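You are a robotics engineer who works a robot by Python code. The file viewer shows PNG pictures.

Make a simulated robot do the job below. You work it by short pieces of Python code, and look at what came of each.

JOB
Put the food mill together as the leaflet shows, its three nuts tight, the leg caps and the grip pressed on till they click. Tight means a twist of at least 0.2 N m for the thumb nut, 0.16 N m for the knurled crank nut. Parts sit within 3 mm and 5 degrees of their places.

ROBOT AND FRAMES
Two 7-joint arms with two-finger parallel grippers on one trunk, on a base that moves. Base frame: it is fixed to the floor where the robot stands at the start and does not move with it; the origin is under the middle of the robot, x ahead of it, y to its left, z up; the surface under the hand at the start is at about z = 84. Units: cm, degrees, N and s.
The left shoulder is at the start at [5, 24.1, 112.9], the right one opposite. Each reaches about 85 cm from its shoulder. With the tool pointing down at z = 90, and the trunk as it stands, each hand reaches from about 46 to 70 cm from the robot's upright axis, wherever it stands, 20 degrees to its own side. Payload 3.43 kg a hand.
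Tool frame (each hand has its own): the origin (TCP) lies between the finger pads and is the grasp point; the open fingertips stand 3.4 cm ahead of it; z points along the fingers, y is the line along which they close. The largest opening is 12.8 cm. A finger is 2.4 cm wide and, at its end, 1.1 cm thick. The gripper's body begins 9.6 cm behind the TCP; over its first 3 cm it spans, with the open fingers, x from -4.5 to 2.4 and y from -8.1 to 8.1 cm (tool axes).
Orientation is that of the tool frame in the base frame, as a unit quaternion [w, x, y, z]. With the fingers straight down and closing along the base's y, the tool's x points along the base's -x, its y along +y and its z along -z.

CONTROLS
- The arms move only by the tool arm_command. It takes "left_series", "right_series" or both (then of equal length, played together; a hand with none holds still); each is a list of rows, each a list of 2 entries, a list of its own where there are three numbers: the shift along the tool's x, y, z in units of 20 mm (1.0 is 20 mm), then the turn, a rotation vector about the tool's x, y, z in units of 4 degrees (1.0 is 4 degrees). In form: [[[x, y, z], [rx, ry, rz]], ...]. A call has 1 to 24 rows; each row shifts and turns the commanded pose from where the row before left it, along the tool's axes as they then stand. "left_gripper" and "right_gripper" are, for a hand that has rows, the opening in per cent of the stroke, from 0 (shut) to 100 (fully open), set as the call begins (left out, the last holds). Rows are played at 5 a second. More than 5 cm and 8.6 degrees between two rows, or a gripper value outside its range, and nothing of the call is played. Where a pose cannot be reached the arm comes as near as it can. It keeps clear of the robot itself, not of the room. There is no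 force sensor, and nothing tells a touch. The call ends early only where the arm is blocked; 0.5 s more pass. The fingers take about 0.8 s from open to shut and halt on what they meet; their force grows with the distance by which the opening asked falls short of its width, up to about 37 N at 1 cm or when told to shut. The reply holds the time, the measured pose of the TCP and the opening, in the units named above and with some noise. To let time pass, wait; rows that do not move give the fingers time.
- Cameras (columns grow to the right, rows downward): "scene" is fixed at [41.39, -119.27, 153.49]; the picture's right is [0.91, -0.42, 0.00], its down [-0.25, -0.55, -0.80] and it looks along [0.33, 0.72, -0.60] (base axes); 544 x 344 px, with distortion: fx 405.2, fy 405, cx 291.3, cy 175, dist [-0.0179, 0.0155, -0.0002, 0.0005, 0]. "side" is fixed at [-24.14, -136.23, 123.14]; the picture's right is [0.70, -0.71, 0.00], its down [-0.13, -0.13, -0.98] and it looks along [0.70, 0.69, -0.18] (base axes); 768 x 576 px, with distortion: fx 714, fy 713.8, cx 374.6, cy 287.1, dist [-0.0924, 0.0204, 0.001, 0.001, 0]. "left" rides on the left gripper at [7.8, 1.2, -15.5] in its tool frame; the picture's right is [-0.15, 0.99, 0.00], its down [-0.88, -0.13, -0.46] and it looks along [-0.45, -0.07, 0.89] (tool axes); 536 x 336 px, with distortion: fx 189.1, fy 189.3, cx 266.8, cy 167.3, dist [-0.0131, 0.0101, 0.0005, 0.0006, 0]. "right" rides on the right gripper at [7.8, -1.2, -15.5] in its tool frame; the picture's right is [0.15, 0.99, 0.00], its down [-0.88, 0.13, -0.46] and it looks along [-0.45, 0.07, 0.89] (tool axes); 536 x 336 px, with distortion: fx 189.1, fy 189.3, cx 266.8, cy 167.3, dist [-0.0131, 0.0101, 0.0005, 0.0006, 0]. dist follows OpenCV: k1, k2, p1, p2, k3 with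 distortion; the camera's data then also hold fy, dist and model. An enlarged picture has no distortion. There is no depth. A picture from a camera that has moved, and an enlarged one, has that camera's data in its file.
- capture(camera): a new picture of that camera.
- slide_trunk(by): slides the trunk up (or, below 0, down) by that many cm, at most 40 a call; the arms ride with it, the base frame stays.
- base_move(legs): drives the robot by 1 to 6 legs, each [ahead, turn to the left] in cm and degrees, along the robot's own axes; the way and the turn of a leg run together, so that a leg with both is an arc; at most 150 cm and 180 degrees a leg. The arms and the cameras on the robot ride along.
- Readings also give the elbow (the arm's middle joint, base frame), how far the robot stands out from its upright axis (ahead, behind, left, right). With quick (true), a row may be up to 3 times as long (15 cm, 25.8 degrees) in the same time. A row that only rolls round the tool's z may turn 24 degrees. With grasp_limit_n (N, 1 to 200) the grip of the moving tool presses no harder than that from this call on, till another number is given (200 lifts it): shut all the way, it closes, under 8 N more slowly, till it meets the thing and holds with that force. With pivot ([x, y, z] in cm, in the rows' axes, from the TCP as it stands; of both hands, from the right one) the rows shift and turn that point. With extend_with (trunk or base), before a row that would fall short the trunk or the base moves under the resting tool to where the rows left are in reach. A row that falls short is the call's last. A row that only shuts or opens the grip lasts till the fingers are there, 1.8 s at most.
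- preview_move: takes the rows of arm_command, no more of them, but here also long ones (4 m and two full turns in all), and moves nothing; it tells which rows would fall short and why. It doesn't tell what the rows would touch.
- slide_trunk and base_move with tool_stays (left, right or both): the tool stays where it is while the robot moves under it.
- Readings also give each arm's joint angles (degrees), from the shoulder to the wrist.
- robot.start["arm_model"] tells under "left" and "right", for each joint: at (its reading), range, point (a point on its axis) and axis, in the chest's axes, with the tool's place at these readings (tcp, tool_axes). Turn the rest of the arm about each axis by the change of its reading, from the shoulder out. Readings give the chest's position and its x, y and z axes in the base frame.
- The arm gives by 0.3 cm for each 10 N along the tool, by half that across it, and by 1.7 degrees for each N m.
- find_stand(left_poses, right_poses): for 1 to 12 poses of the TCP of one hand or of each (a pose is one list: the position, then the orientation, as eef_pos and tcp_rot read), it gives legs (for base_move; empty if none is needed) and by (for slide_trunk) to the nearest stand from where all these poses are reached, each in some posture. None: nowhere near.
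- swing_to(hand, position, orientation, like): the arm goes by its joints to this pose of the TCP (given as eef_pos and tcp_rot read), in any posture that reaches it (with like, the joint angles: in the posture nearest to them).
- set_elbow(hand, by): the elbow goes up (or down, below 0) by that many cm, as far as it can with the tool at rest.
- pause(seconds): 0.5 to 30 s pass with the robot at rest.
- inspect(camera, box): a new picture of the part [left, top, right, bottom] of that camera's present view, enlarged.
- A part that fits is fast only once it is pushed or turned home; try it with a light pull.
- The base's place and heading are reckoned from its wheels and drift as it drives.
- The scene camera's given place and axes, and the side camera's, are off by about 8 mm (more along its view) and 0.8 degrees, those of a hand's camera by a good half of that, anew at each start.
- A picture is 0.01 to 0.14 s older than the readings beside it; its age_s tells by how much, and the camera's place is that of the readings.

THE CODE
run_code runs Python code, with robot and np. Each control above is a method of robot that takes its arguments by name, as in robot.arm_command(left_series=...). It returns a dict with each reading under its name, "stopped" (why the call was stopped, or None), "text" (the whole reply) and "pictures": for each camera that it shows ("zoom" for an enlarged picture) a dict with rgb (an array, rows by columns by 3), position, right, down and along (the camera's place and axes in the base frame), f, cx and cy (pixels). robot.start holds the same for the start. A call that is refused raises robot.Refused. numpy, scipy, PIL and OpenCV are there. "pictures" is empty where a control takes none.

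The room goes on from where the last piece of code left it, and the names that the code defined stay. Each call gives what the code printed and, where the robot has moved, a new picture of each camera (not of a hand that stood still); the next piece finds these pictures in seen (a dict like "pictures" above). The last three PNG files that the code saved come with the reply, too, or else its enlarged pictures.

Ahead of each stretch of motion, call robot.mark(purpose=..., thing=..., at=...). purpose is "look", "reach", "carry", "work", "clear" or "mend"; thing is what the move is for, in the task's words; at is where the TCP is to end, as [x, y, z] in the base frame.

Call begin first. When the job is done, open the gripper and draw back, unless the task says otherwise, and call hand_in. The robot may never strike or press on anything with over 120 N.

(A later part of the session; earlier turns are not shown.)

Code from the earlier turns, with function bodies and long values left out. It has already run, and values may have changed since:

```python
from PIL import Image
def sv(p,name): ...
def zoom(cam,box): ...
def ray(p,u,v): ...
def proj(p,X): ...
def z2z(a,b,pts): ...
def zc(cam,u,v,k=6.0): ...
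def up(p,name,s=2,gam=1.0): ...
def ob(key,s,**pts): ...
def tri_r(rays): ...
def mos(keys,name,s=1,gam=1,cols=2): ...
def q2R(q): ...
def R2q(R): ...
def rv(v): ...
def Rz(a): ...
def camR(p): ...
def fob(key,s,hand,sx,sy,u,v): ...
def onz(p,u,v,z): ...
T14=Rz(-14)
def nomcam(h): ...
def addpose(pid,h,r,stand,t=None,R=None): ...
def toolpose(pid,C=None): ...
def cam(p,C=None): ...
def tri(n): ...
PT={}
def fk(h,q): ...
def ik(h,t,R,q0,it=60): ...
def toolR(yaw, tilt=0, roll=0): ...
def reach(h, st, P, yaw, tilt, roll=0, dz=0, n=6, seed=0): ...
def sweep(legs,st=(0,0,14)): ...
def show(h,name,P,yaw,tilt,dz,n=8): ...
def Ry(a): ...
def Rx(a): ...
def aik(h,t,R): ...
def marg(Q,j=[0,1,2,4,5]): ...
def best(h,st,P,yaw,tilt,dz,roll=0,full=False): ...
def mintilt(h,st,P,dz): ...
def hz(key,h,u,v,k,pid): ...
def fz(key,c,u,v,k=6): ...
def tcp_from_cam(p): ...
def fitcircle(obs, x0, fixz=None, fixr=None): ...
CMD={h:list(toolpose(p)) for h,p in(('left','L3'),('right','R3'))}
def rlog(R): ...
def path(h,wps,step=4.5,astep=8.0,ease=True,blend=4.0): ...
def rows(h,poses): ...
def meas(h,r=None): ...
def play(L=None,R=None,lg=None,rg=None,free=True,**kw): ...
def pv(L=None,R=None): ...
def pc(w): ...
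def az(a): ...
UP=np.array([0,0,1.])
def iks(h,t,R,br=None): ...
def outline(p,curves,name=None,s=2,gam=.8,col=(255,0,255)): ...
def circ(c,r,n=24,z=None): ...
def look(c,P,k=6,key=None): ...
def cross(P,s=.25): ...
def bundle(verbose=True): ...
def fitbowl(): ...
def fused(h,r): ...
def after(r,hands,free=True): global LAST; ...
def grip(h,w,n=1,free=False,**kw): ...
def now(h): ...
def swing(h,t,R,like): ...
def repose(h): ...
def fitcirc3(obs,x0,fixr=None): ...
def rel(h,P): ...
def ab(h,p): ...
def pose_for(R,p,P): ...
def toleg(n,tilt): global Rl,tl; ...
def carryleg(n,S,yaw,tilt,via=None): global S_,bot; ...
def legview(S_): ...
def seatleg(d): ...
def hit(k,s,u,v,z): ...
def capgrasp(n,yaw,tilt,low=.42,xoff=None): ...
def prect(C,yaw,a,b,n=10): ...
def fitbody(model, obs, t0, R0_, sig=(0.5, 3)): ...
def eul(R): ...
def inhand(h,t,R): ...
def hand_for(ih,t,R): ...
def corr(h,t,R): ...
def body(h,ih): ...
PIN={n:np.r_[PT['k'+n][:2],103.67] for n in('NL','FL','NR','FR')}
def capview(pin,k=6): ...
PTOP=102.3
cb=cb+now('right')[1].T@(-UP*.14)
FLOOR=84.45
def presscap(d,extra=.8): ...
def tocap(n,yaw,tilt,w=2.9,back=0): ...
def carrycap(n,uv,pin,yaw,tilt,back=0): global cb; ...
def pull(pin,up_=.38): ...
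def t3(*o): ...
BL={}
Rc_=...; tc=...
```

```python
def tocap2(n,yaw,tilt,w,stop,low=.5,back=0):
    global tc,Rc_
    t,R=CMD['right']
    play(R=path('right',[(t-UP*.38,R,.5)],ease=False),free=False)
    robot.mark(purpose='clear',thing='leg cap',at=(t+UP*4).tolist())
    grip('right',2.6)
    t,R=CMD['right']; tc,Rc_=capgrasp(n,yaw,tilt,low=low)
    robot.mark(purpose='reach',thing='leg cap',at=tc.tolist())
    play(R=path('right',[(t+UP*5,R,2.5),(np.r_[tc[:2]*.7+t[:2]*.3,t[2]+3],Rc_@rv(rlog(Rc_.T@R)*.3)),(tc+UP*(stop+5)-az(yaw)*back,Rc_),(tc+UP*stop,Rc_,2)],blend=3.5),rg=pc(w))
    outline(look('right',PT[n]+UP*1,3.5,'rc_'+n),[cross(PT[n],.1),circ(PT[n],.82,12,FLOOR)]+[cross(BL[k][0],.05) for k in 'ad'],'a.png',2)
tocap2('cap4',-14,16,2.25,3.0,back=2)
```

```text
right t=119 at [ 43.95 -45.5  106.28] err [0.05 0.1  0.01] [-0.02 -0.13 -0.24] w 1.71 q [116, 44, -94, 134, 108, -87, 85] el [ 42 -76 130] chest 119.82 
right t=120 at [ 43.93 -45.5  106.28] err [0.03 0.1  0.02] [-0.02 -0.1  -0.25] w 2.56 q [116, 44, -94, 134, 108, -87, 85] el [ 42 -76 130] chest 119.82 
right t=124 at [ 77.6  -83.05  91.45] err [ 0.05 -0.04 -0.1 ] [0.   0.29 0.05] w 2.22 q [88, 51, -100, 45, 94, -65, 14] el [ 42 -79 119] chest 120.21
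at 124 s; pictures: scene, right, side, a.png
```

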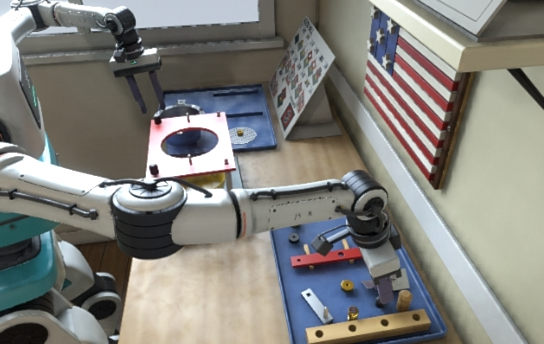

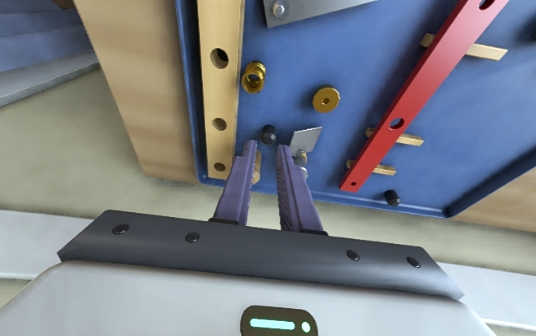

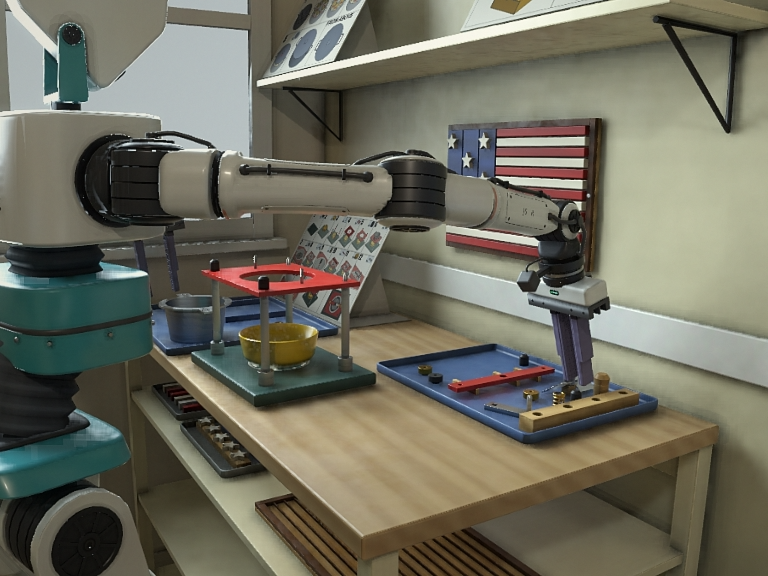

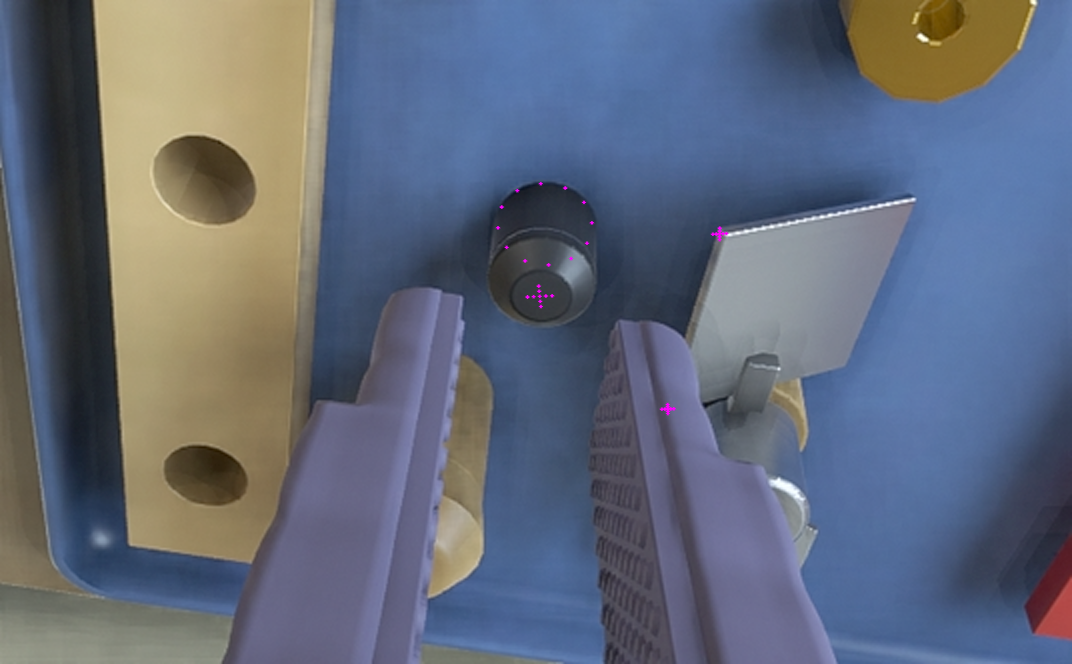

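```python
def downcap(n):
    t,R=corr('right',tc,Rc_)
    play(R=path('right',[(t,CMD['right'][1],1.2)]))
def carrycap2(n,pin,yaw,tilt,back=0):
    global cb
    grip('right',0)
    cb=rel('right',np.r_[PT[n][:2],FLOOR]); print(cb); cb[1]=0
    Rp=toolR(yaw,tilt); th=pose_for(Rp,cb,PIN[pin]+UP*.45)
    robot.mark(purpose='carry',thing='leg cap',at=(th-UP*1.8).tolist())
    t,R=CMD['right']
    play(R=path('right',[(t+UP*3.5,R,1.6),(t+UP*12-az(-14)*back,R,4),(np.r_[t[:2]*.45+th[:2]*.55,th[2]+3],R@rv(rlog(R.T@Rp)*.6)),(th+UP*3.5,Rp),(th,Rp,1.5)],blend=3.5))
    capview(pin)
downcap('cap4'); carrycap2('cap4','FL',15,16,back=4)
```

```text
right t=125 at [ 77.5  -82.9   88.46] err [-0.03  0.08 -0.15] [0.02 0.03 0.02] w 2.22 q [84, 50, -99, 44, 94, -62, 13] el [ 42 -78 117] chest 120.21 
right t=126 at [ 77.48 -82.95  88.48] err [-0.03  0.   -0.07] [-0.01  0.01 -0.02] w 1.67 q [84, 50, -100, 44, 94, -62, 13] el [ 42 -78 117] chest 120.21 
[ 0.54 -0.04  4.03]
right t=130 at [ 63.17 -27.76 108.17] err [-0.07 -0.03 -0.02] [ 0.29 -0.22  0.01] w 1.67 q [109, 10, -95, 83, 94, -83, 63] el [ 48 -58 130] chest 119.92 
cap bottom [ 63.75 -27.59 104.15] pin [ 63.8  -27.57 103.72]
at 130 s; pictures: scene, right, side, b.png
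```

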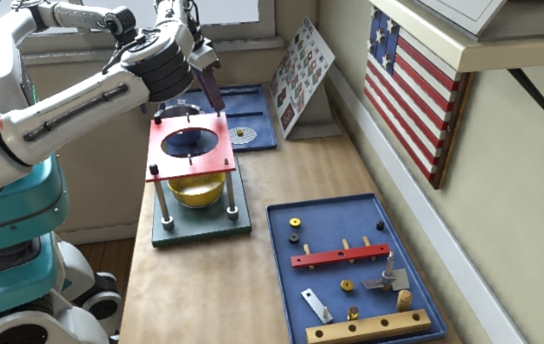

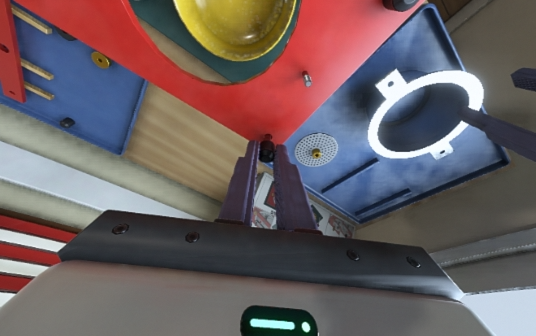

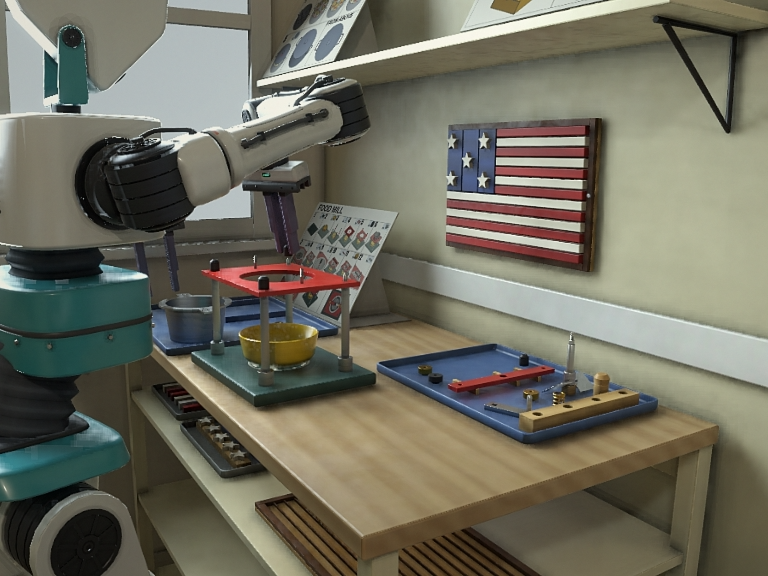

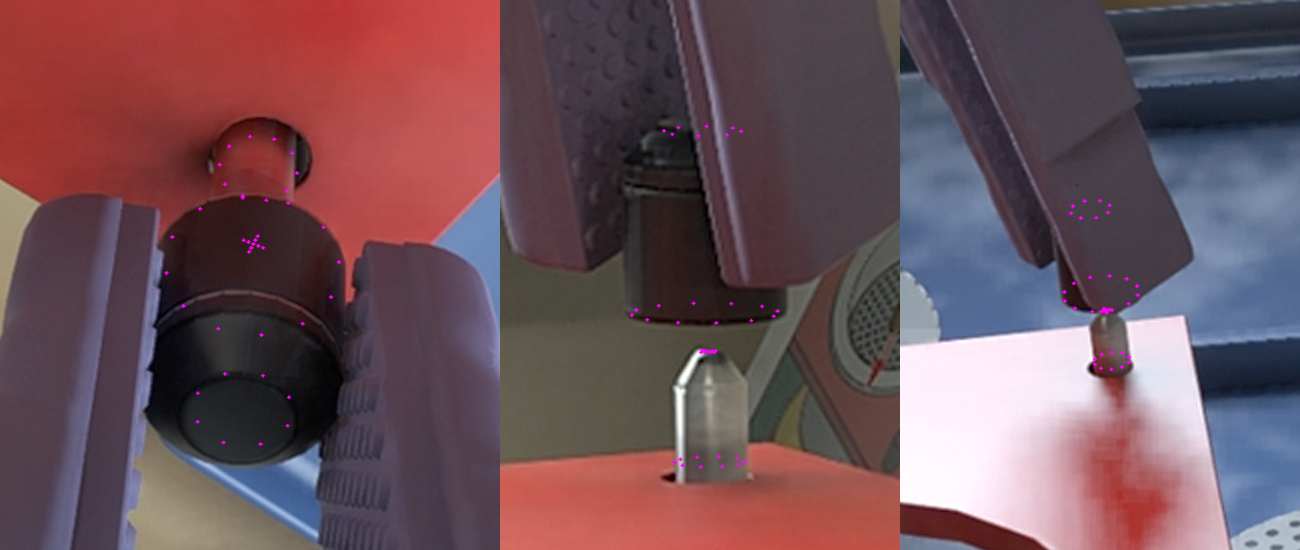

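```python
presscap([.05,0.0]); pull('FL')
```

```text
right t=132 at [ 63.18 -27.64 106.35] err [-0.07  0.1   0.82] [ 0.21 -0.76 -0.01] w 1.67 q [108, 10, -97, 84, 93, -81, 64] el [ 48 -58 129] chest 119.82 
cap bottom under load [ 63.81 -27.46 102.34]
right t=133 at [ 63.21 -27.56 106.82] err [-0.05  0.18  0.08] [-0.08 -0.12 -0.06] w 1.67 q [108, 9, -96, 83, 94, -82, 64] el [ 48 -58 129] chest 119.73 
hand rose 0.46424680603706747
at 133 s; pictures: scene, right, side, b.png
```

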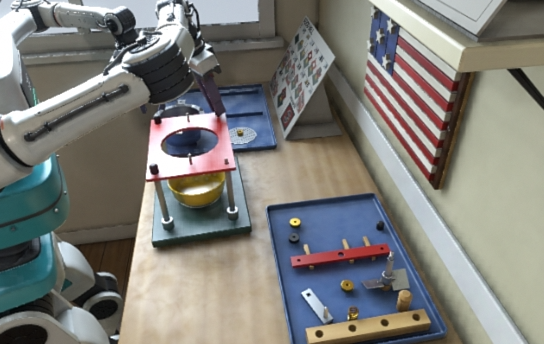

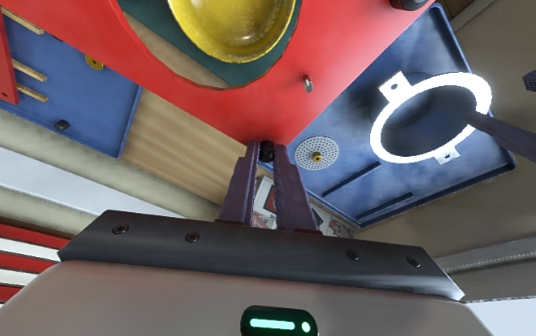

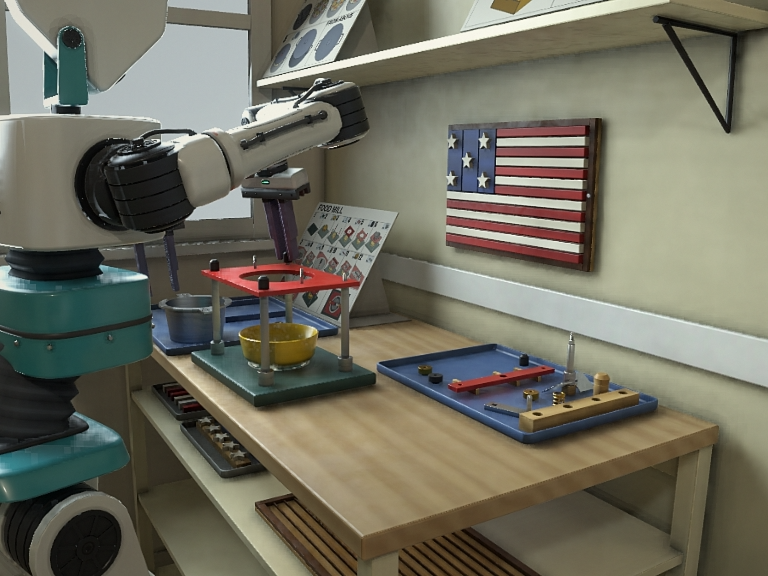

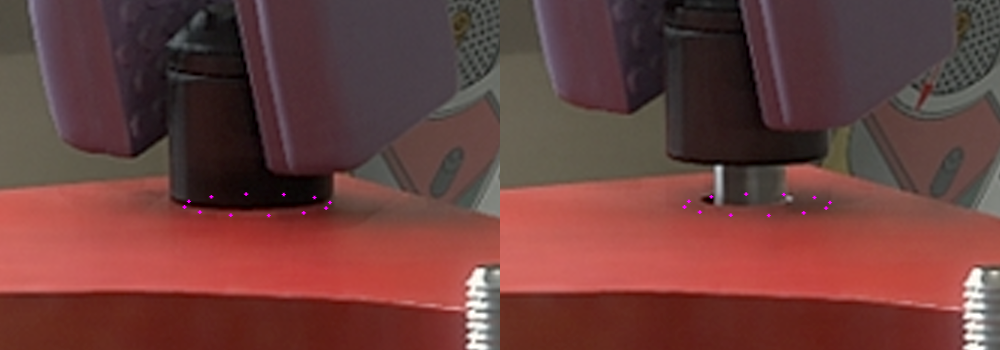

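```python
t,R=CMD['right']
robot.mark(purpose='work',thing='leg cap',at=(t-UP*.4).tolist())
play(R=path('right',[(t+UP*1.4+[0,-.08,0],R,.7)],ease=False),free=True)
capview('FL')
```

```text
right t=134 at [ 63.27 -27.75 108.26] err [0.01 0.07 0.13] [-0.06 -0.15 -0.06] w 1.67 q [109, 9, -95, 82, 95, -83, 63] el [ 48 -58 130] chest 119.73 
cap bottom [ 63.85 -27.6  104.24] pin [ 63.8  -27.57 103.72]
at 134 s; pictures: scene, right, side, b.png
```

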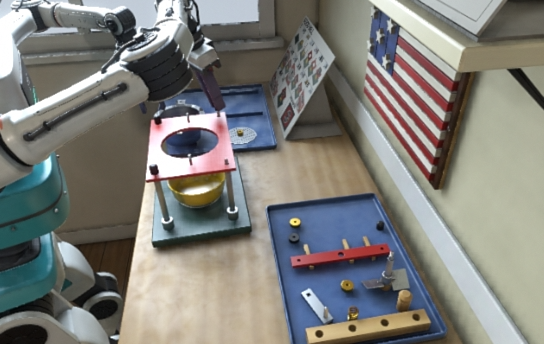

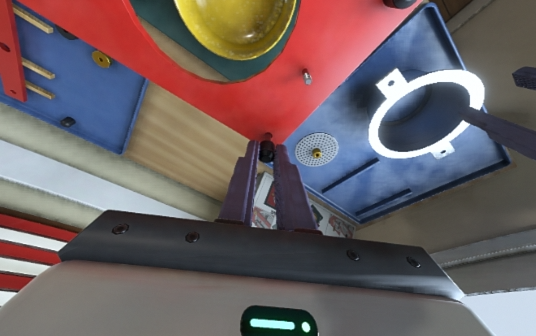

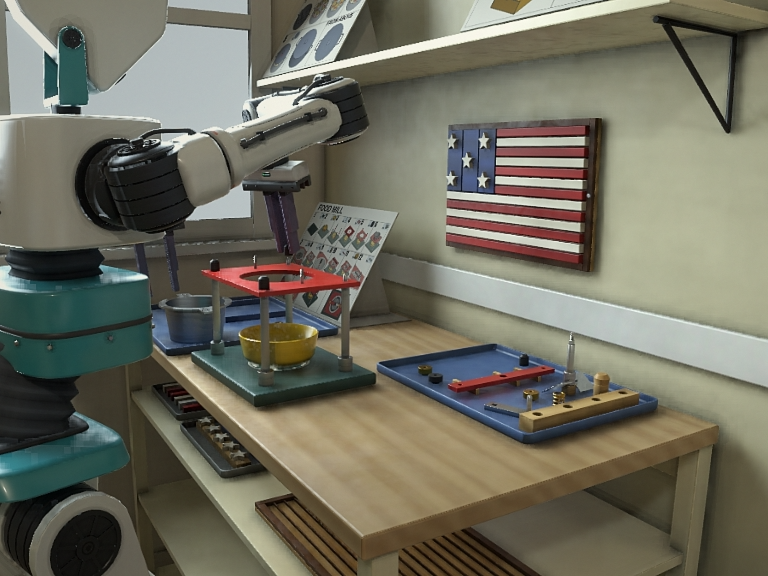

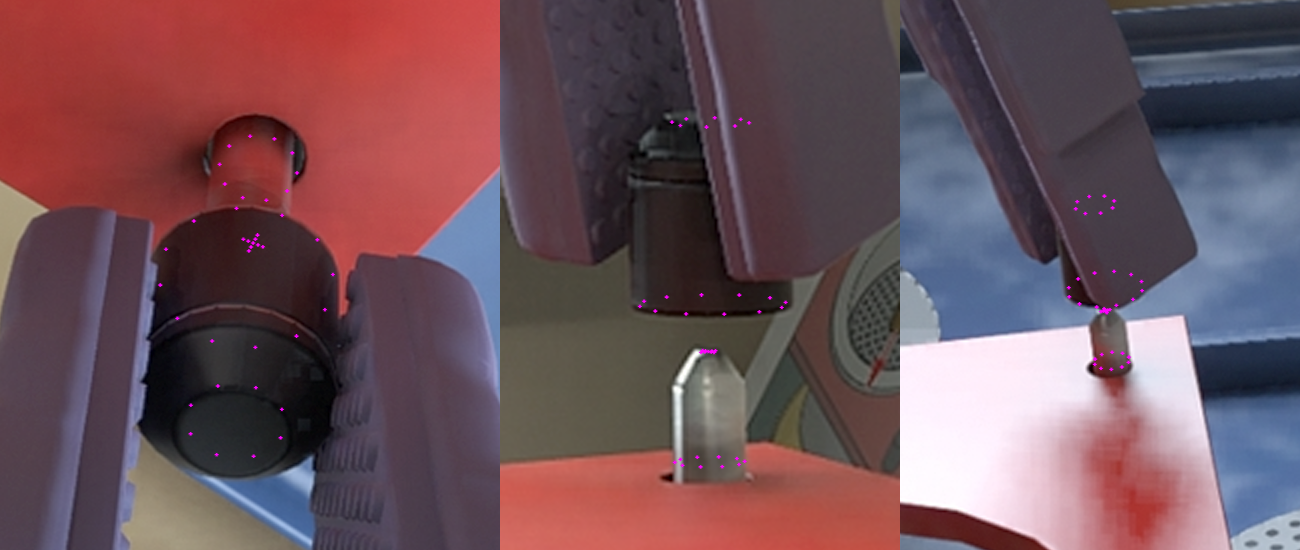

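```python
def loaded(t,R,c,F):
    F=np.array(F,float); return t+R@(np.array([.015,.015,.03])*(R.T@F)), rv(np.radians(1.7)*np.cross(R@c/100,F))@R
def presscap(d,F=40):
    global SEAT
    t,R=CMD['right']; B=ab('right',cb); t=t+np.r_[d,0]; dn=B[2]-PTOP; SEAT=(t-UP*dn,R)
    robot.mark(purpose='work',thing='leg cap',at=(t-UP*dn).tolist())
    p=loaded(t-UP*dn,R,cb,-UP*F)
    play(R=path('right',[(t-UP*.3,R,.3),(t-UP*1.2,R,.45),(t-UP*dn,R,.4),(p[0],p[1],.4)],blend=0,ease=False)+[p],free=False)
def pull(pin,up_=.38):
    t,R=SEAT; a=now('right')[0]; print('cap bottom under load',ab('right',cb))
    P=np.r_[PIN[pin][:2],102.6]; cs=[circ(PIN[pin],.8,12,PTOP)]
    b=outline(look('side',P,6),cs,None,3)[689:1039,902:1402]
    play(R=path('right',[(np.r_[t[:2],a[2]+up_],R,.55)],ease=False),free=False)
    print('hand rose',now('right')[0][2]-a[2])
    a=outline(look('side',P,6),cs,None,3)[689:1039,902:1402]
    Image.fromarray(np.hstack([b,a])).save('b.png')
presscap([-.03,.02]); pull('FL')
```

```text
right t=136 at [ 63.32 -27.61 106.36] err [-0.07  0.12  1.27] [ 0.28 -0.91 -0.09] w 1.67 q [107, 9, -96, 83, 92, -81, 64] el [ 49 -58 129] chest 119.77 
cap bottom under load [ 63.93 -27.44 102.34]
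right t=137 at [ 63.12 -27.76 106.56] err [-0.11  0.01 -0.18] [ 0.    0.26 -0.05] w 1.68 q [108, 10, -96, 83, 93, -82, 64] el [ 49 -58 129] chest 119.74 
hand rose 0.19714405480505093
at 137 s; pictures: scene, right, side, b.png
```

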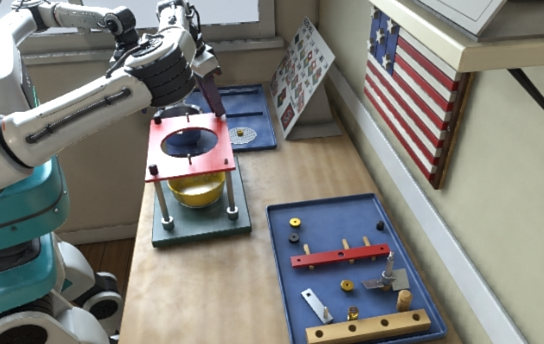

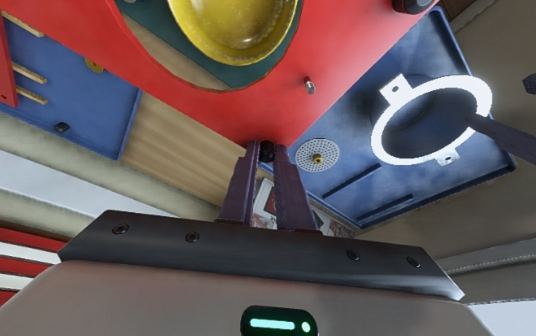

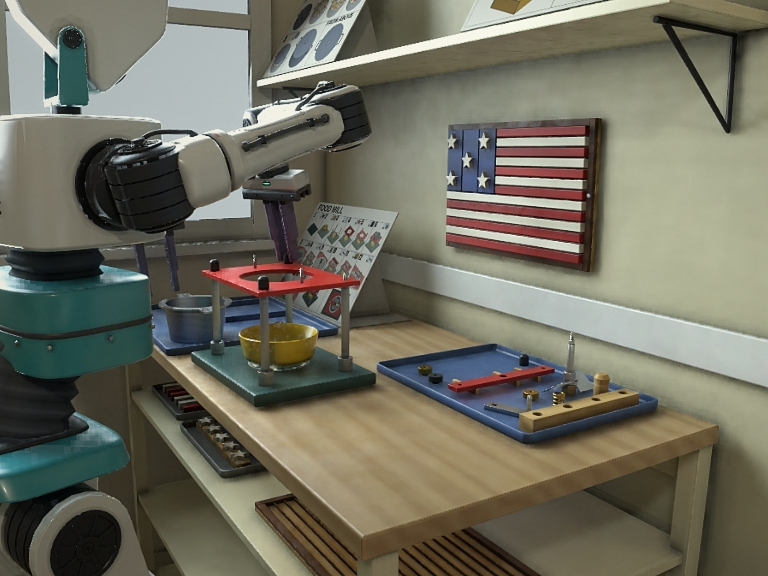

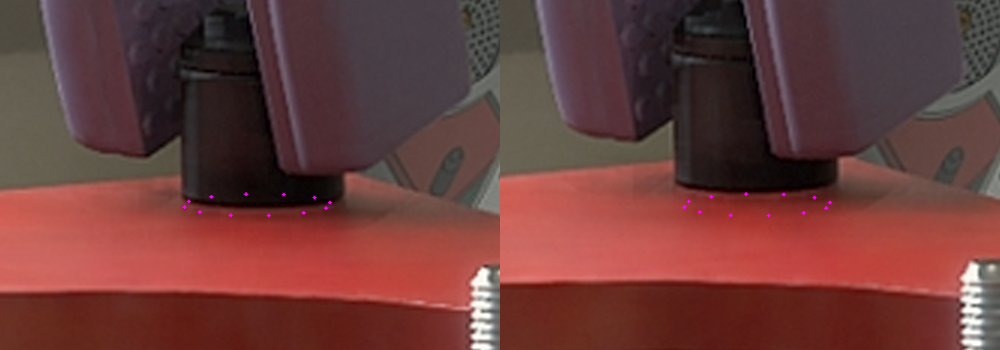

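```python
tocap2('cap3',-8,33,2.9,2.5,low=.42,back=3)
```

```text
right t=138 at [ 63.15 -27.8  106.41] err [-0.08 -0.03  0.05] [-0.06  0.31 -0.05] w 1.68 q [108, 10, -97, 83, 94, -81, 64] el [ 49 -58 129] chest 119.78 
right t=139 at [ 63.14 -27.78 106.41] err [-0.09 -0.    0.05] [-0.03 -0.01  0.  ] w 2.59 q [108, 10, -97, 83, 94, -81, 64] el [ 49 -58 129] chest 119.78 
right t=143 at [ 89.02 -65.17  91.06] err [-0.23  0.03  0.18] [ 0.    0.15 -0.16] w 2.89 q [85, 30, -102, 42, 81, -48, 32] el [ 48 -69 117] chest 119.97
at 143 s; pictures: scene, right, side, a.png
```

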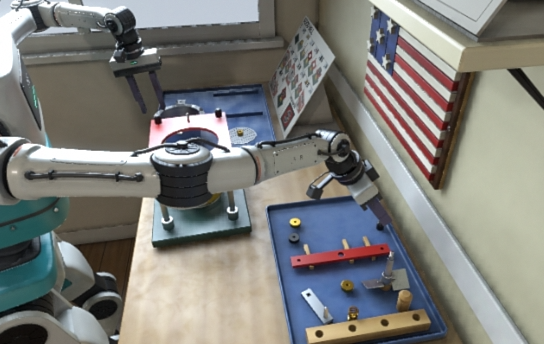

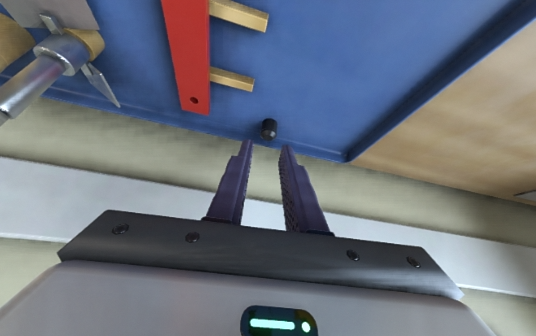

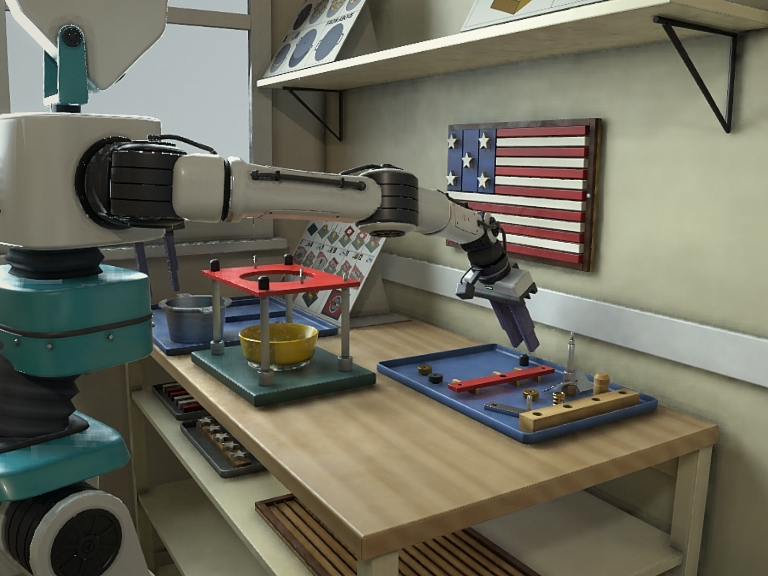

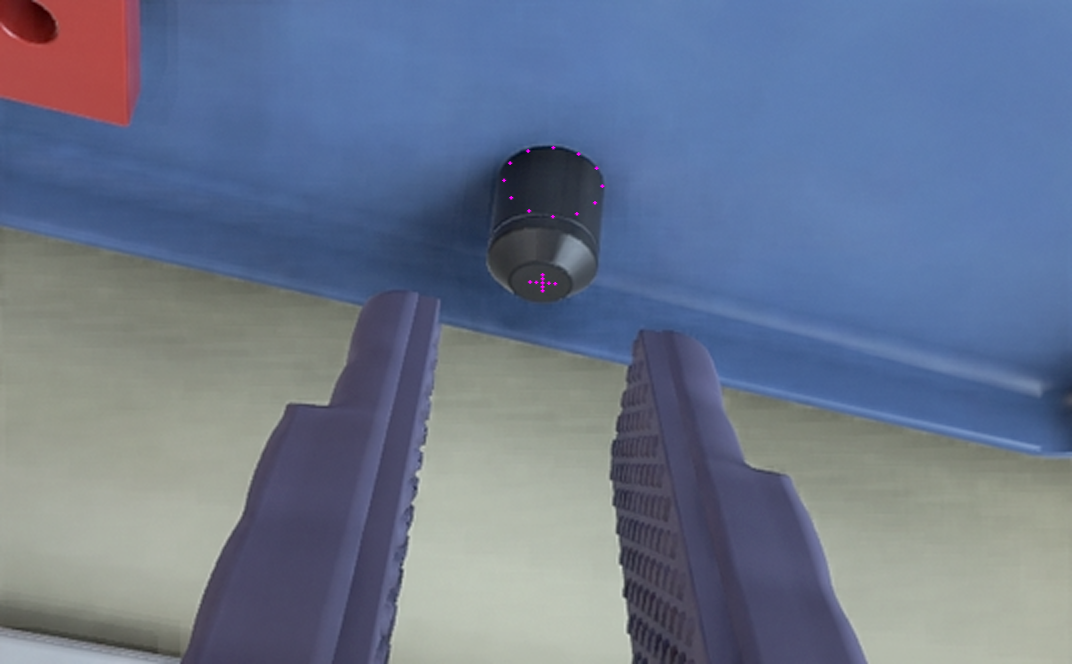

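```python
downcap('cap3'); carrycap2('cap3','FR',25,33,back=6)
```

```text
right t=144 at [ 89.27 -65.18  88.31] err [-0.11  0.04  0.05] [ 0.04  0.08 -0.13] w 2.89 q [82, 28, -101, 36, 81, -46, 30] el [ 48 -68 115] chest 119.97 
right t=145 at [ 89.27 -65.13  88.31] err [-0.06  0.07  0.02] [ 0.02  0.05 -0.  ] w 1.66 q [82, 28, -101, 36, 81, -46, 30] el [ 48 -68 115] chest 119.97 
[ 1.19 -0.07  3.83]
right t=148 at [ 58.21 -49.06 107.87] err [ 0.    0.07 -0.16] [-0.06 -0.15  0.15] w 1.66 q [114, 62, -99, 131, 81, -71, 53] el [ 36 -83 126] chest 119.72 
cap bottom [ 59.2  -48.6  104.02] pin [ 59.19 -48.68 103.72]
at 148 s; pictures: scene, right, side, b.png
```

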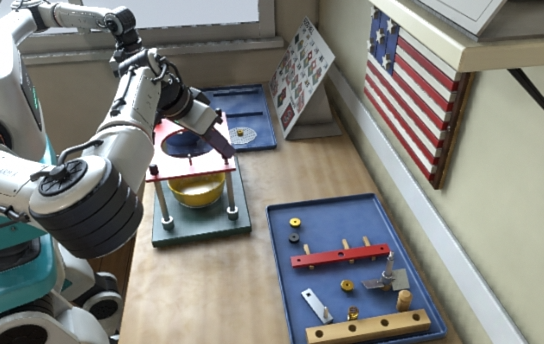

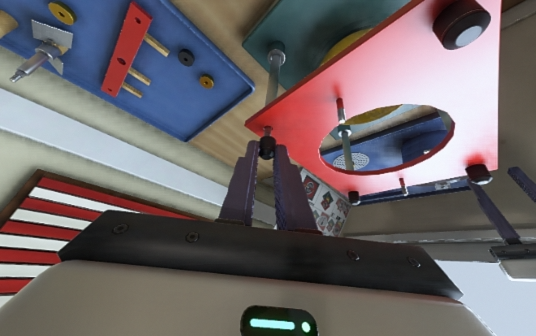

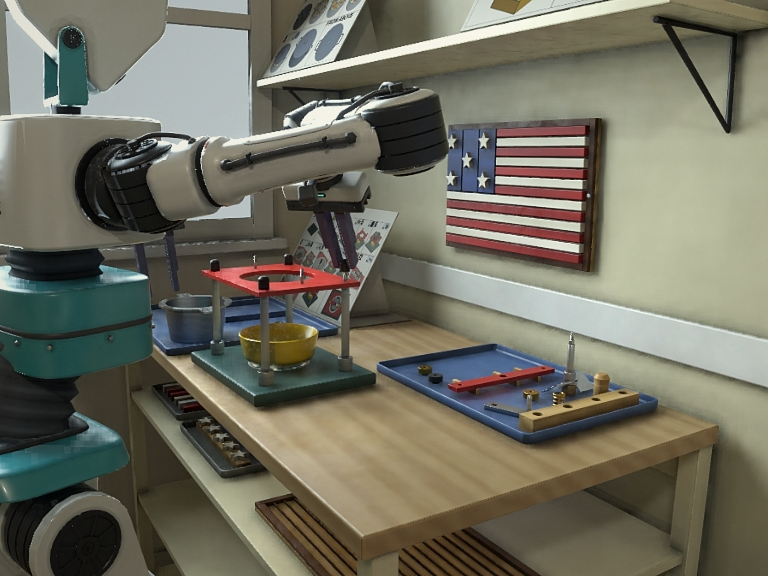

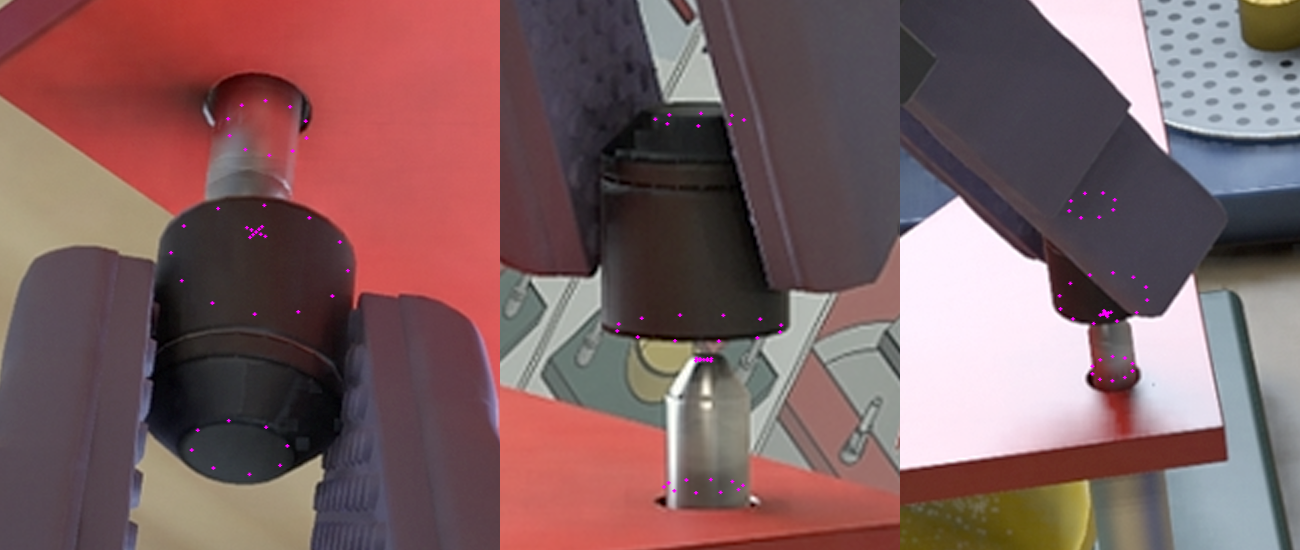

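```python
presscap([.11,-.08]); pull('FR')
```

```text
right t=150 at [ 58.5  -49.04 106.29] err [-0.06  0.03  1.06] [ 0.31 -1.15  0.15] w 1.66 q [111, 62, -100, 131, 77, -69, 53] el [ 37 -83 126] chest 119.71 
cap bottom under load [ 59.52 -48.58 102.44]
right t=151 at [ 58.37 -49.23 106.39] err [ 0.05 -0.04 -0.27] [0.03 0.25 0.21] w 1.66 q [112, 62, -99, 131, 78, -69, 52] el [ 36 -83 125] chest 119.75 
hand rose 0.10584069819549313
at 151 s; pictures: scene, right, side, b.png
```

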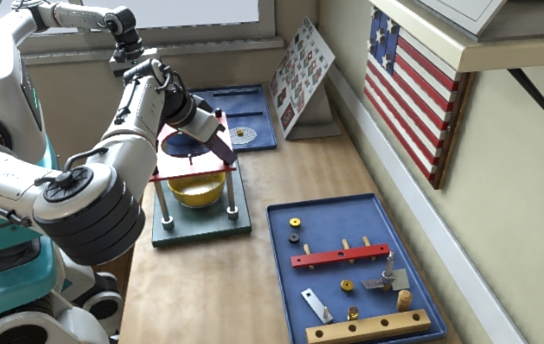

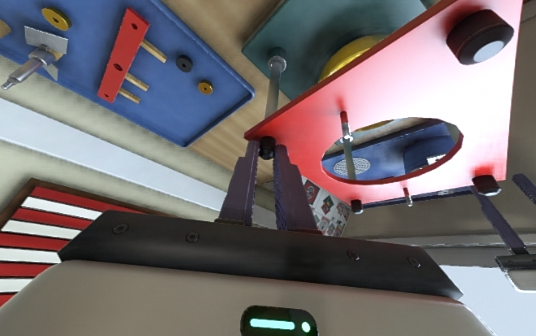

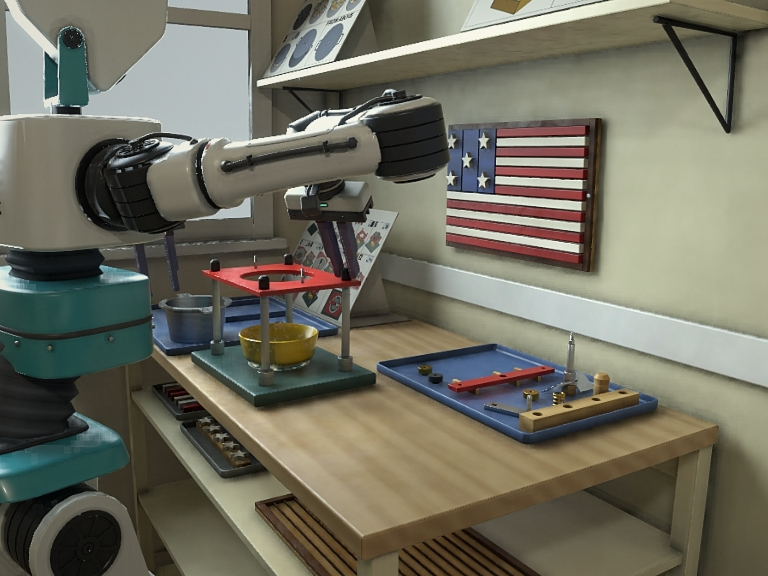

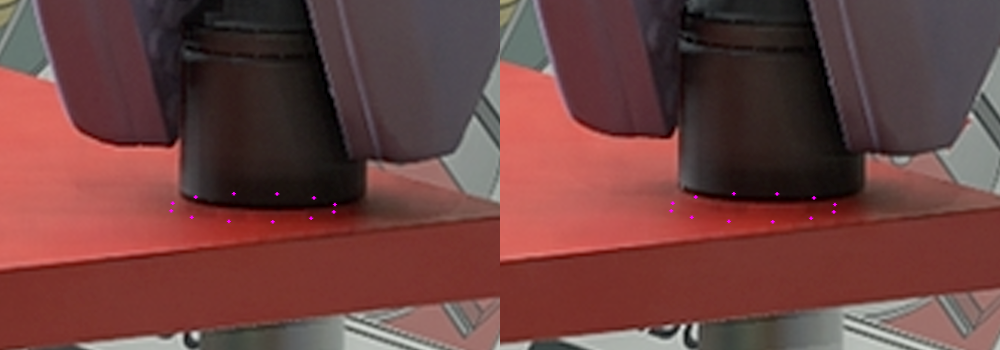

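```python
RO=PT['rot'].copy()
outline(look('side',RO-UP*5,6,'dro'),[circ(RO,r_,8,z) for r_,z in((.3,94.95),(.6,93),(1.1,88.8),(1.1,86.5))],'a.png',1.5,.7)
t,R=CMD['right']
play(R=path('right',[(t-UP*.38,R,.5)],ease=False),free=False)
robot.mark(purpose='clear',thing='leg cap',at=(t+UP*4).tolist())
grip('right',3.0)
Rr=toolR(-14,24); g=np.r_[RO[:2],91.2]; tr=g-Rr[:,2]*2.3
print(iks('right',tr,Rr,-1),iks('right',tr+UP*7,Rr,-1))
t,R=CMD['right']
robot.mark(purpose='reach',thing='rotor',at=tr.tolist())
play(R=path('right',[(t+UP*4.5,R,2.5),(tr+UP*12+[-8,6,0],Rr),(tr+UP*2.5-az(-14)*4,Rr,3)],blend=4))
outline(look('right',RO-UP*4.5,2.6,'rro'),[circ(RO,r_,12,z) for r_,z in((.3,94.95),(.6,93),(1.1,88.8))],'b.png',2)
```

```text
right t=152 at [ 58.32 -49.3  106.21] err [ 0.01 -0.11 -0.08] [ 0.03 -0.02  0.19] w 1.66 q [111, 63, -100, 132, 78, -69, 53] el [ 36 -83 125] chest 119.77 
right t=152 at [ 58.35 -49.32 106.22] err [ 0.03 -0.13 -0.06] [ 0.06 -0.1   0.15] w 3.07 q [111, 63, -100, 132, 78, -69, 53] el [ 36 -83 125] chest 119.76 
(52, array([ 84.,  52., -89.,  54.,  80., -63.,  24.]), array([ 41., -79., 118.])) (47, array([  97.,   52., -100.,   55.,   87.,  -67.,   23.]), array([ 41., -79., 122.]))
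right t=155 at [ 76.91 -78.68  95.71] err [ 0.09 -0.05 -0.09] [ 0.07 -0.07  0.21] w 3.07 q [96, 60, -105, 70, 83, -61, 32] el [ 38 -82 121] chest 120.06
at 155 s; pictures: scene, right, side, a.png, b.png
```

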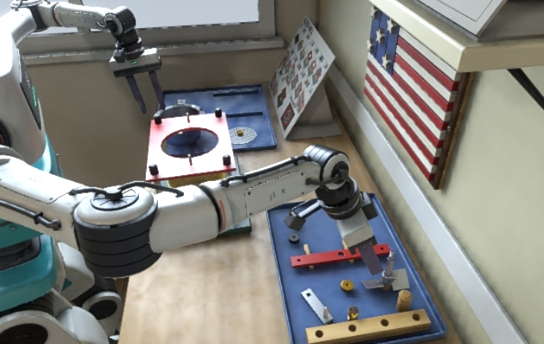

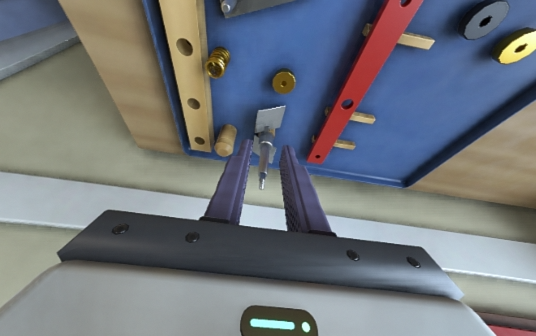

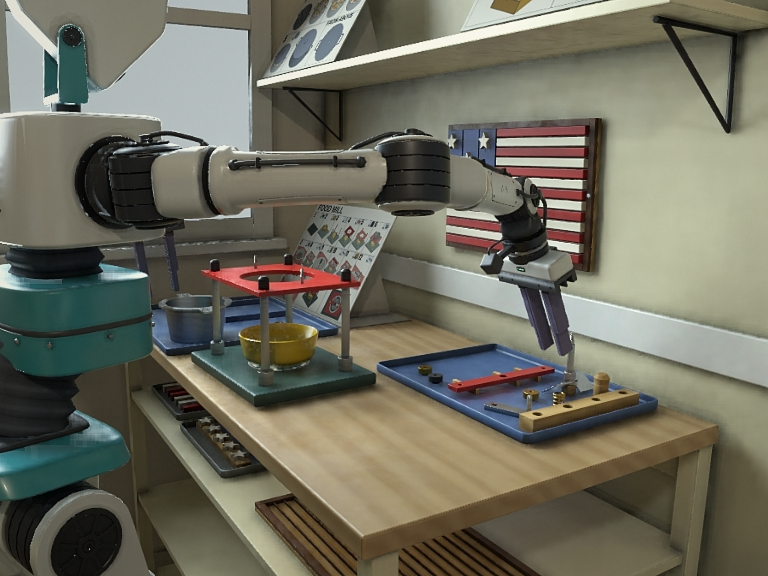

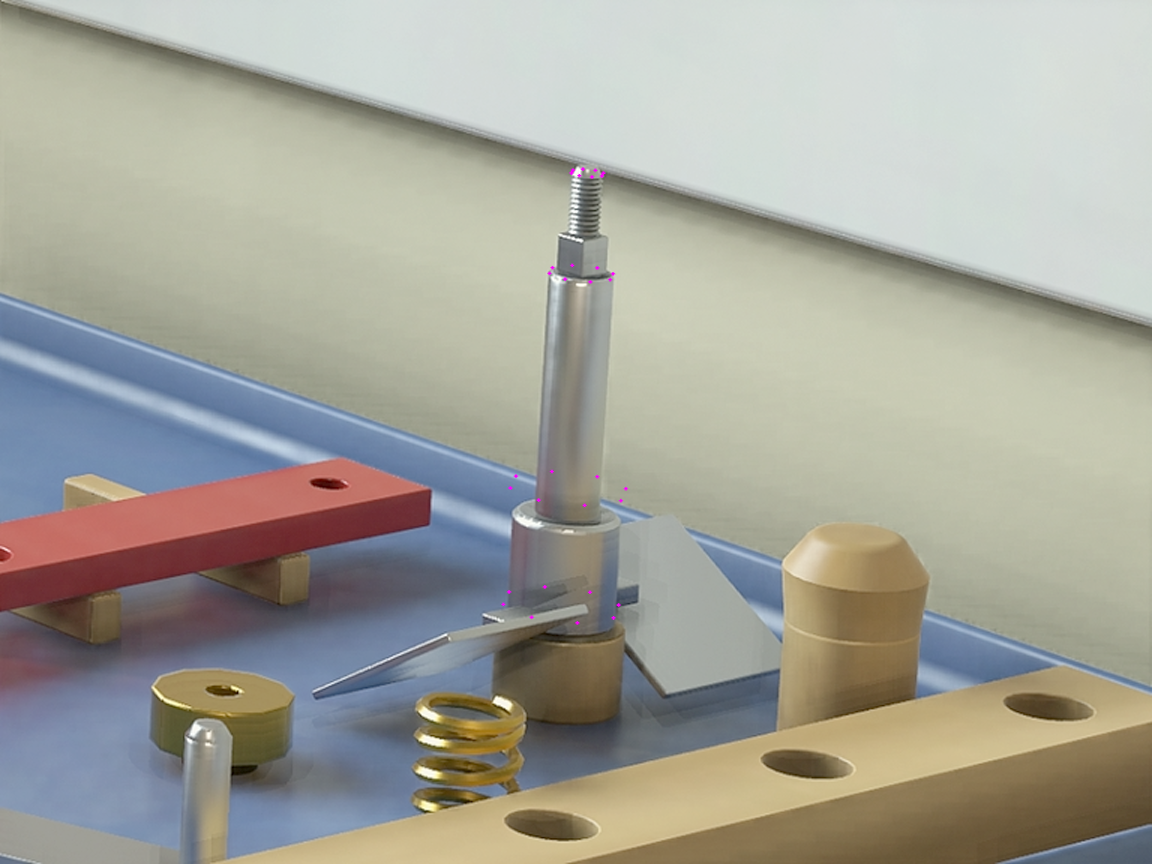

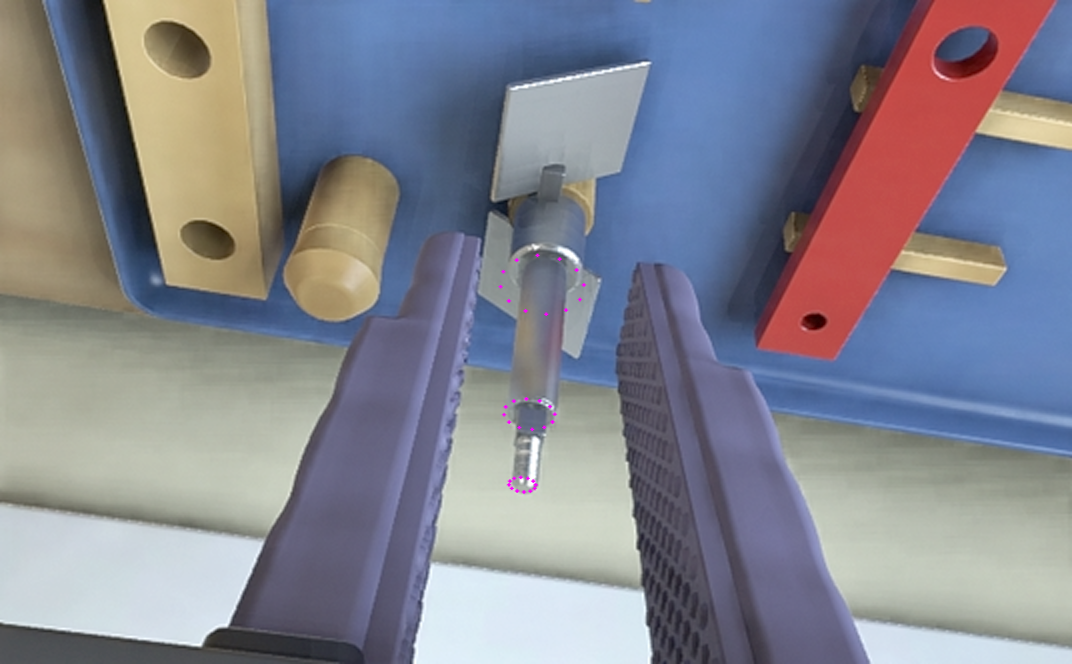

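```python
repose('left')
HC=(PT['hL']+PT['hR'])/2; e=PT['hL']-PT['hR']; hyaw=np.degrees(np.arctan2(-e[0],e[1])); print(HC,hyaw)
tip=HC-az(hyaw)*6.90-UP*.72; Rho=toolR(hyaw+90,0,7); tho=tip-Rho[:,2]*3.4
robot.mark(purpose='reach',thing='hopper',at=tho.tolist())
play(L=path('left',[(corr('left',tho,Rho)[0],Rho,1.3)]))
grip('left',0)
ihH=inhand('left',HC,Rz(hyaw))
robot.mark(purpose='carry',thing='hopper',at=[47,-35,105.5])
t,R=CMD['left']
play(L=path('left',[(t+UP*1.5,R,.8),(t+UP*6,R,2.2)],blend=0))
HM=dict(L=[0,9.4,0],R=[0,-9.4,0])
def hopcurves(t,R): return [t+circ([0,0,0],r_,24,z)@R.T for r_,z in((7.77,0),(6.27,0),(5.6,-7.9))]+[t+circ(HM[k],.38,8)@R.T for k in HM]
tH,RH=body('left',ihH)
outline(look('side',tH-UP*3,6,'dh'),hopcurves(tH,RH),'a.png',1.5)
outline(look('scene',tH-UP*3,5.5,'sh'),hopcurves(tH,RH),'b.png',2)
outline(look('left',tH-az(hyaw)*1-az(hyaw+90)*3,1.4,'lh2'),hopcurves(tH,RH),'c.png',2)
```

```text
[56.97 -3.99 92.35] -15.421633789856468
left t=157 at [50.04 -2.14 94.86] err [-0.03  0.01 -0.02] [-0.03 -0.25  0.1 ] w 4.62 q [90, 68, -94, 121, -96, 81, -57] el [ 26  19 120] chest 120.06 
left t=158 at [50.04 -2.11 94.85] err [-0.02  0.03 -0.03] [-0.1  -0.14  0.19] w 1.62 q [90, 68, -94, 121, -96, 81, -57] el [ 26  19 120] chest 120.06 
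left t=159 at [ 50.09  -2.19 100.89] err [ 0.03 -0.04  0.02] [ 0.07  0.16 -0.04] w 1.61 q [96, 68, -88, 120, -88, 89, -58] el [ 26  19 121] chest 120.06
at 159 s; pictures: scene, left, side, a.png, b.png, c.png
```

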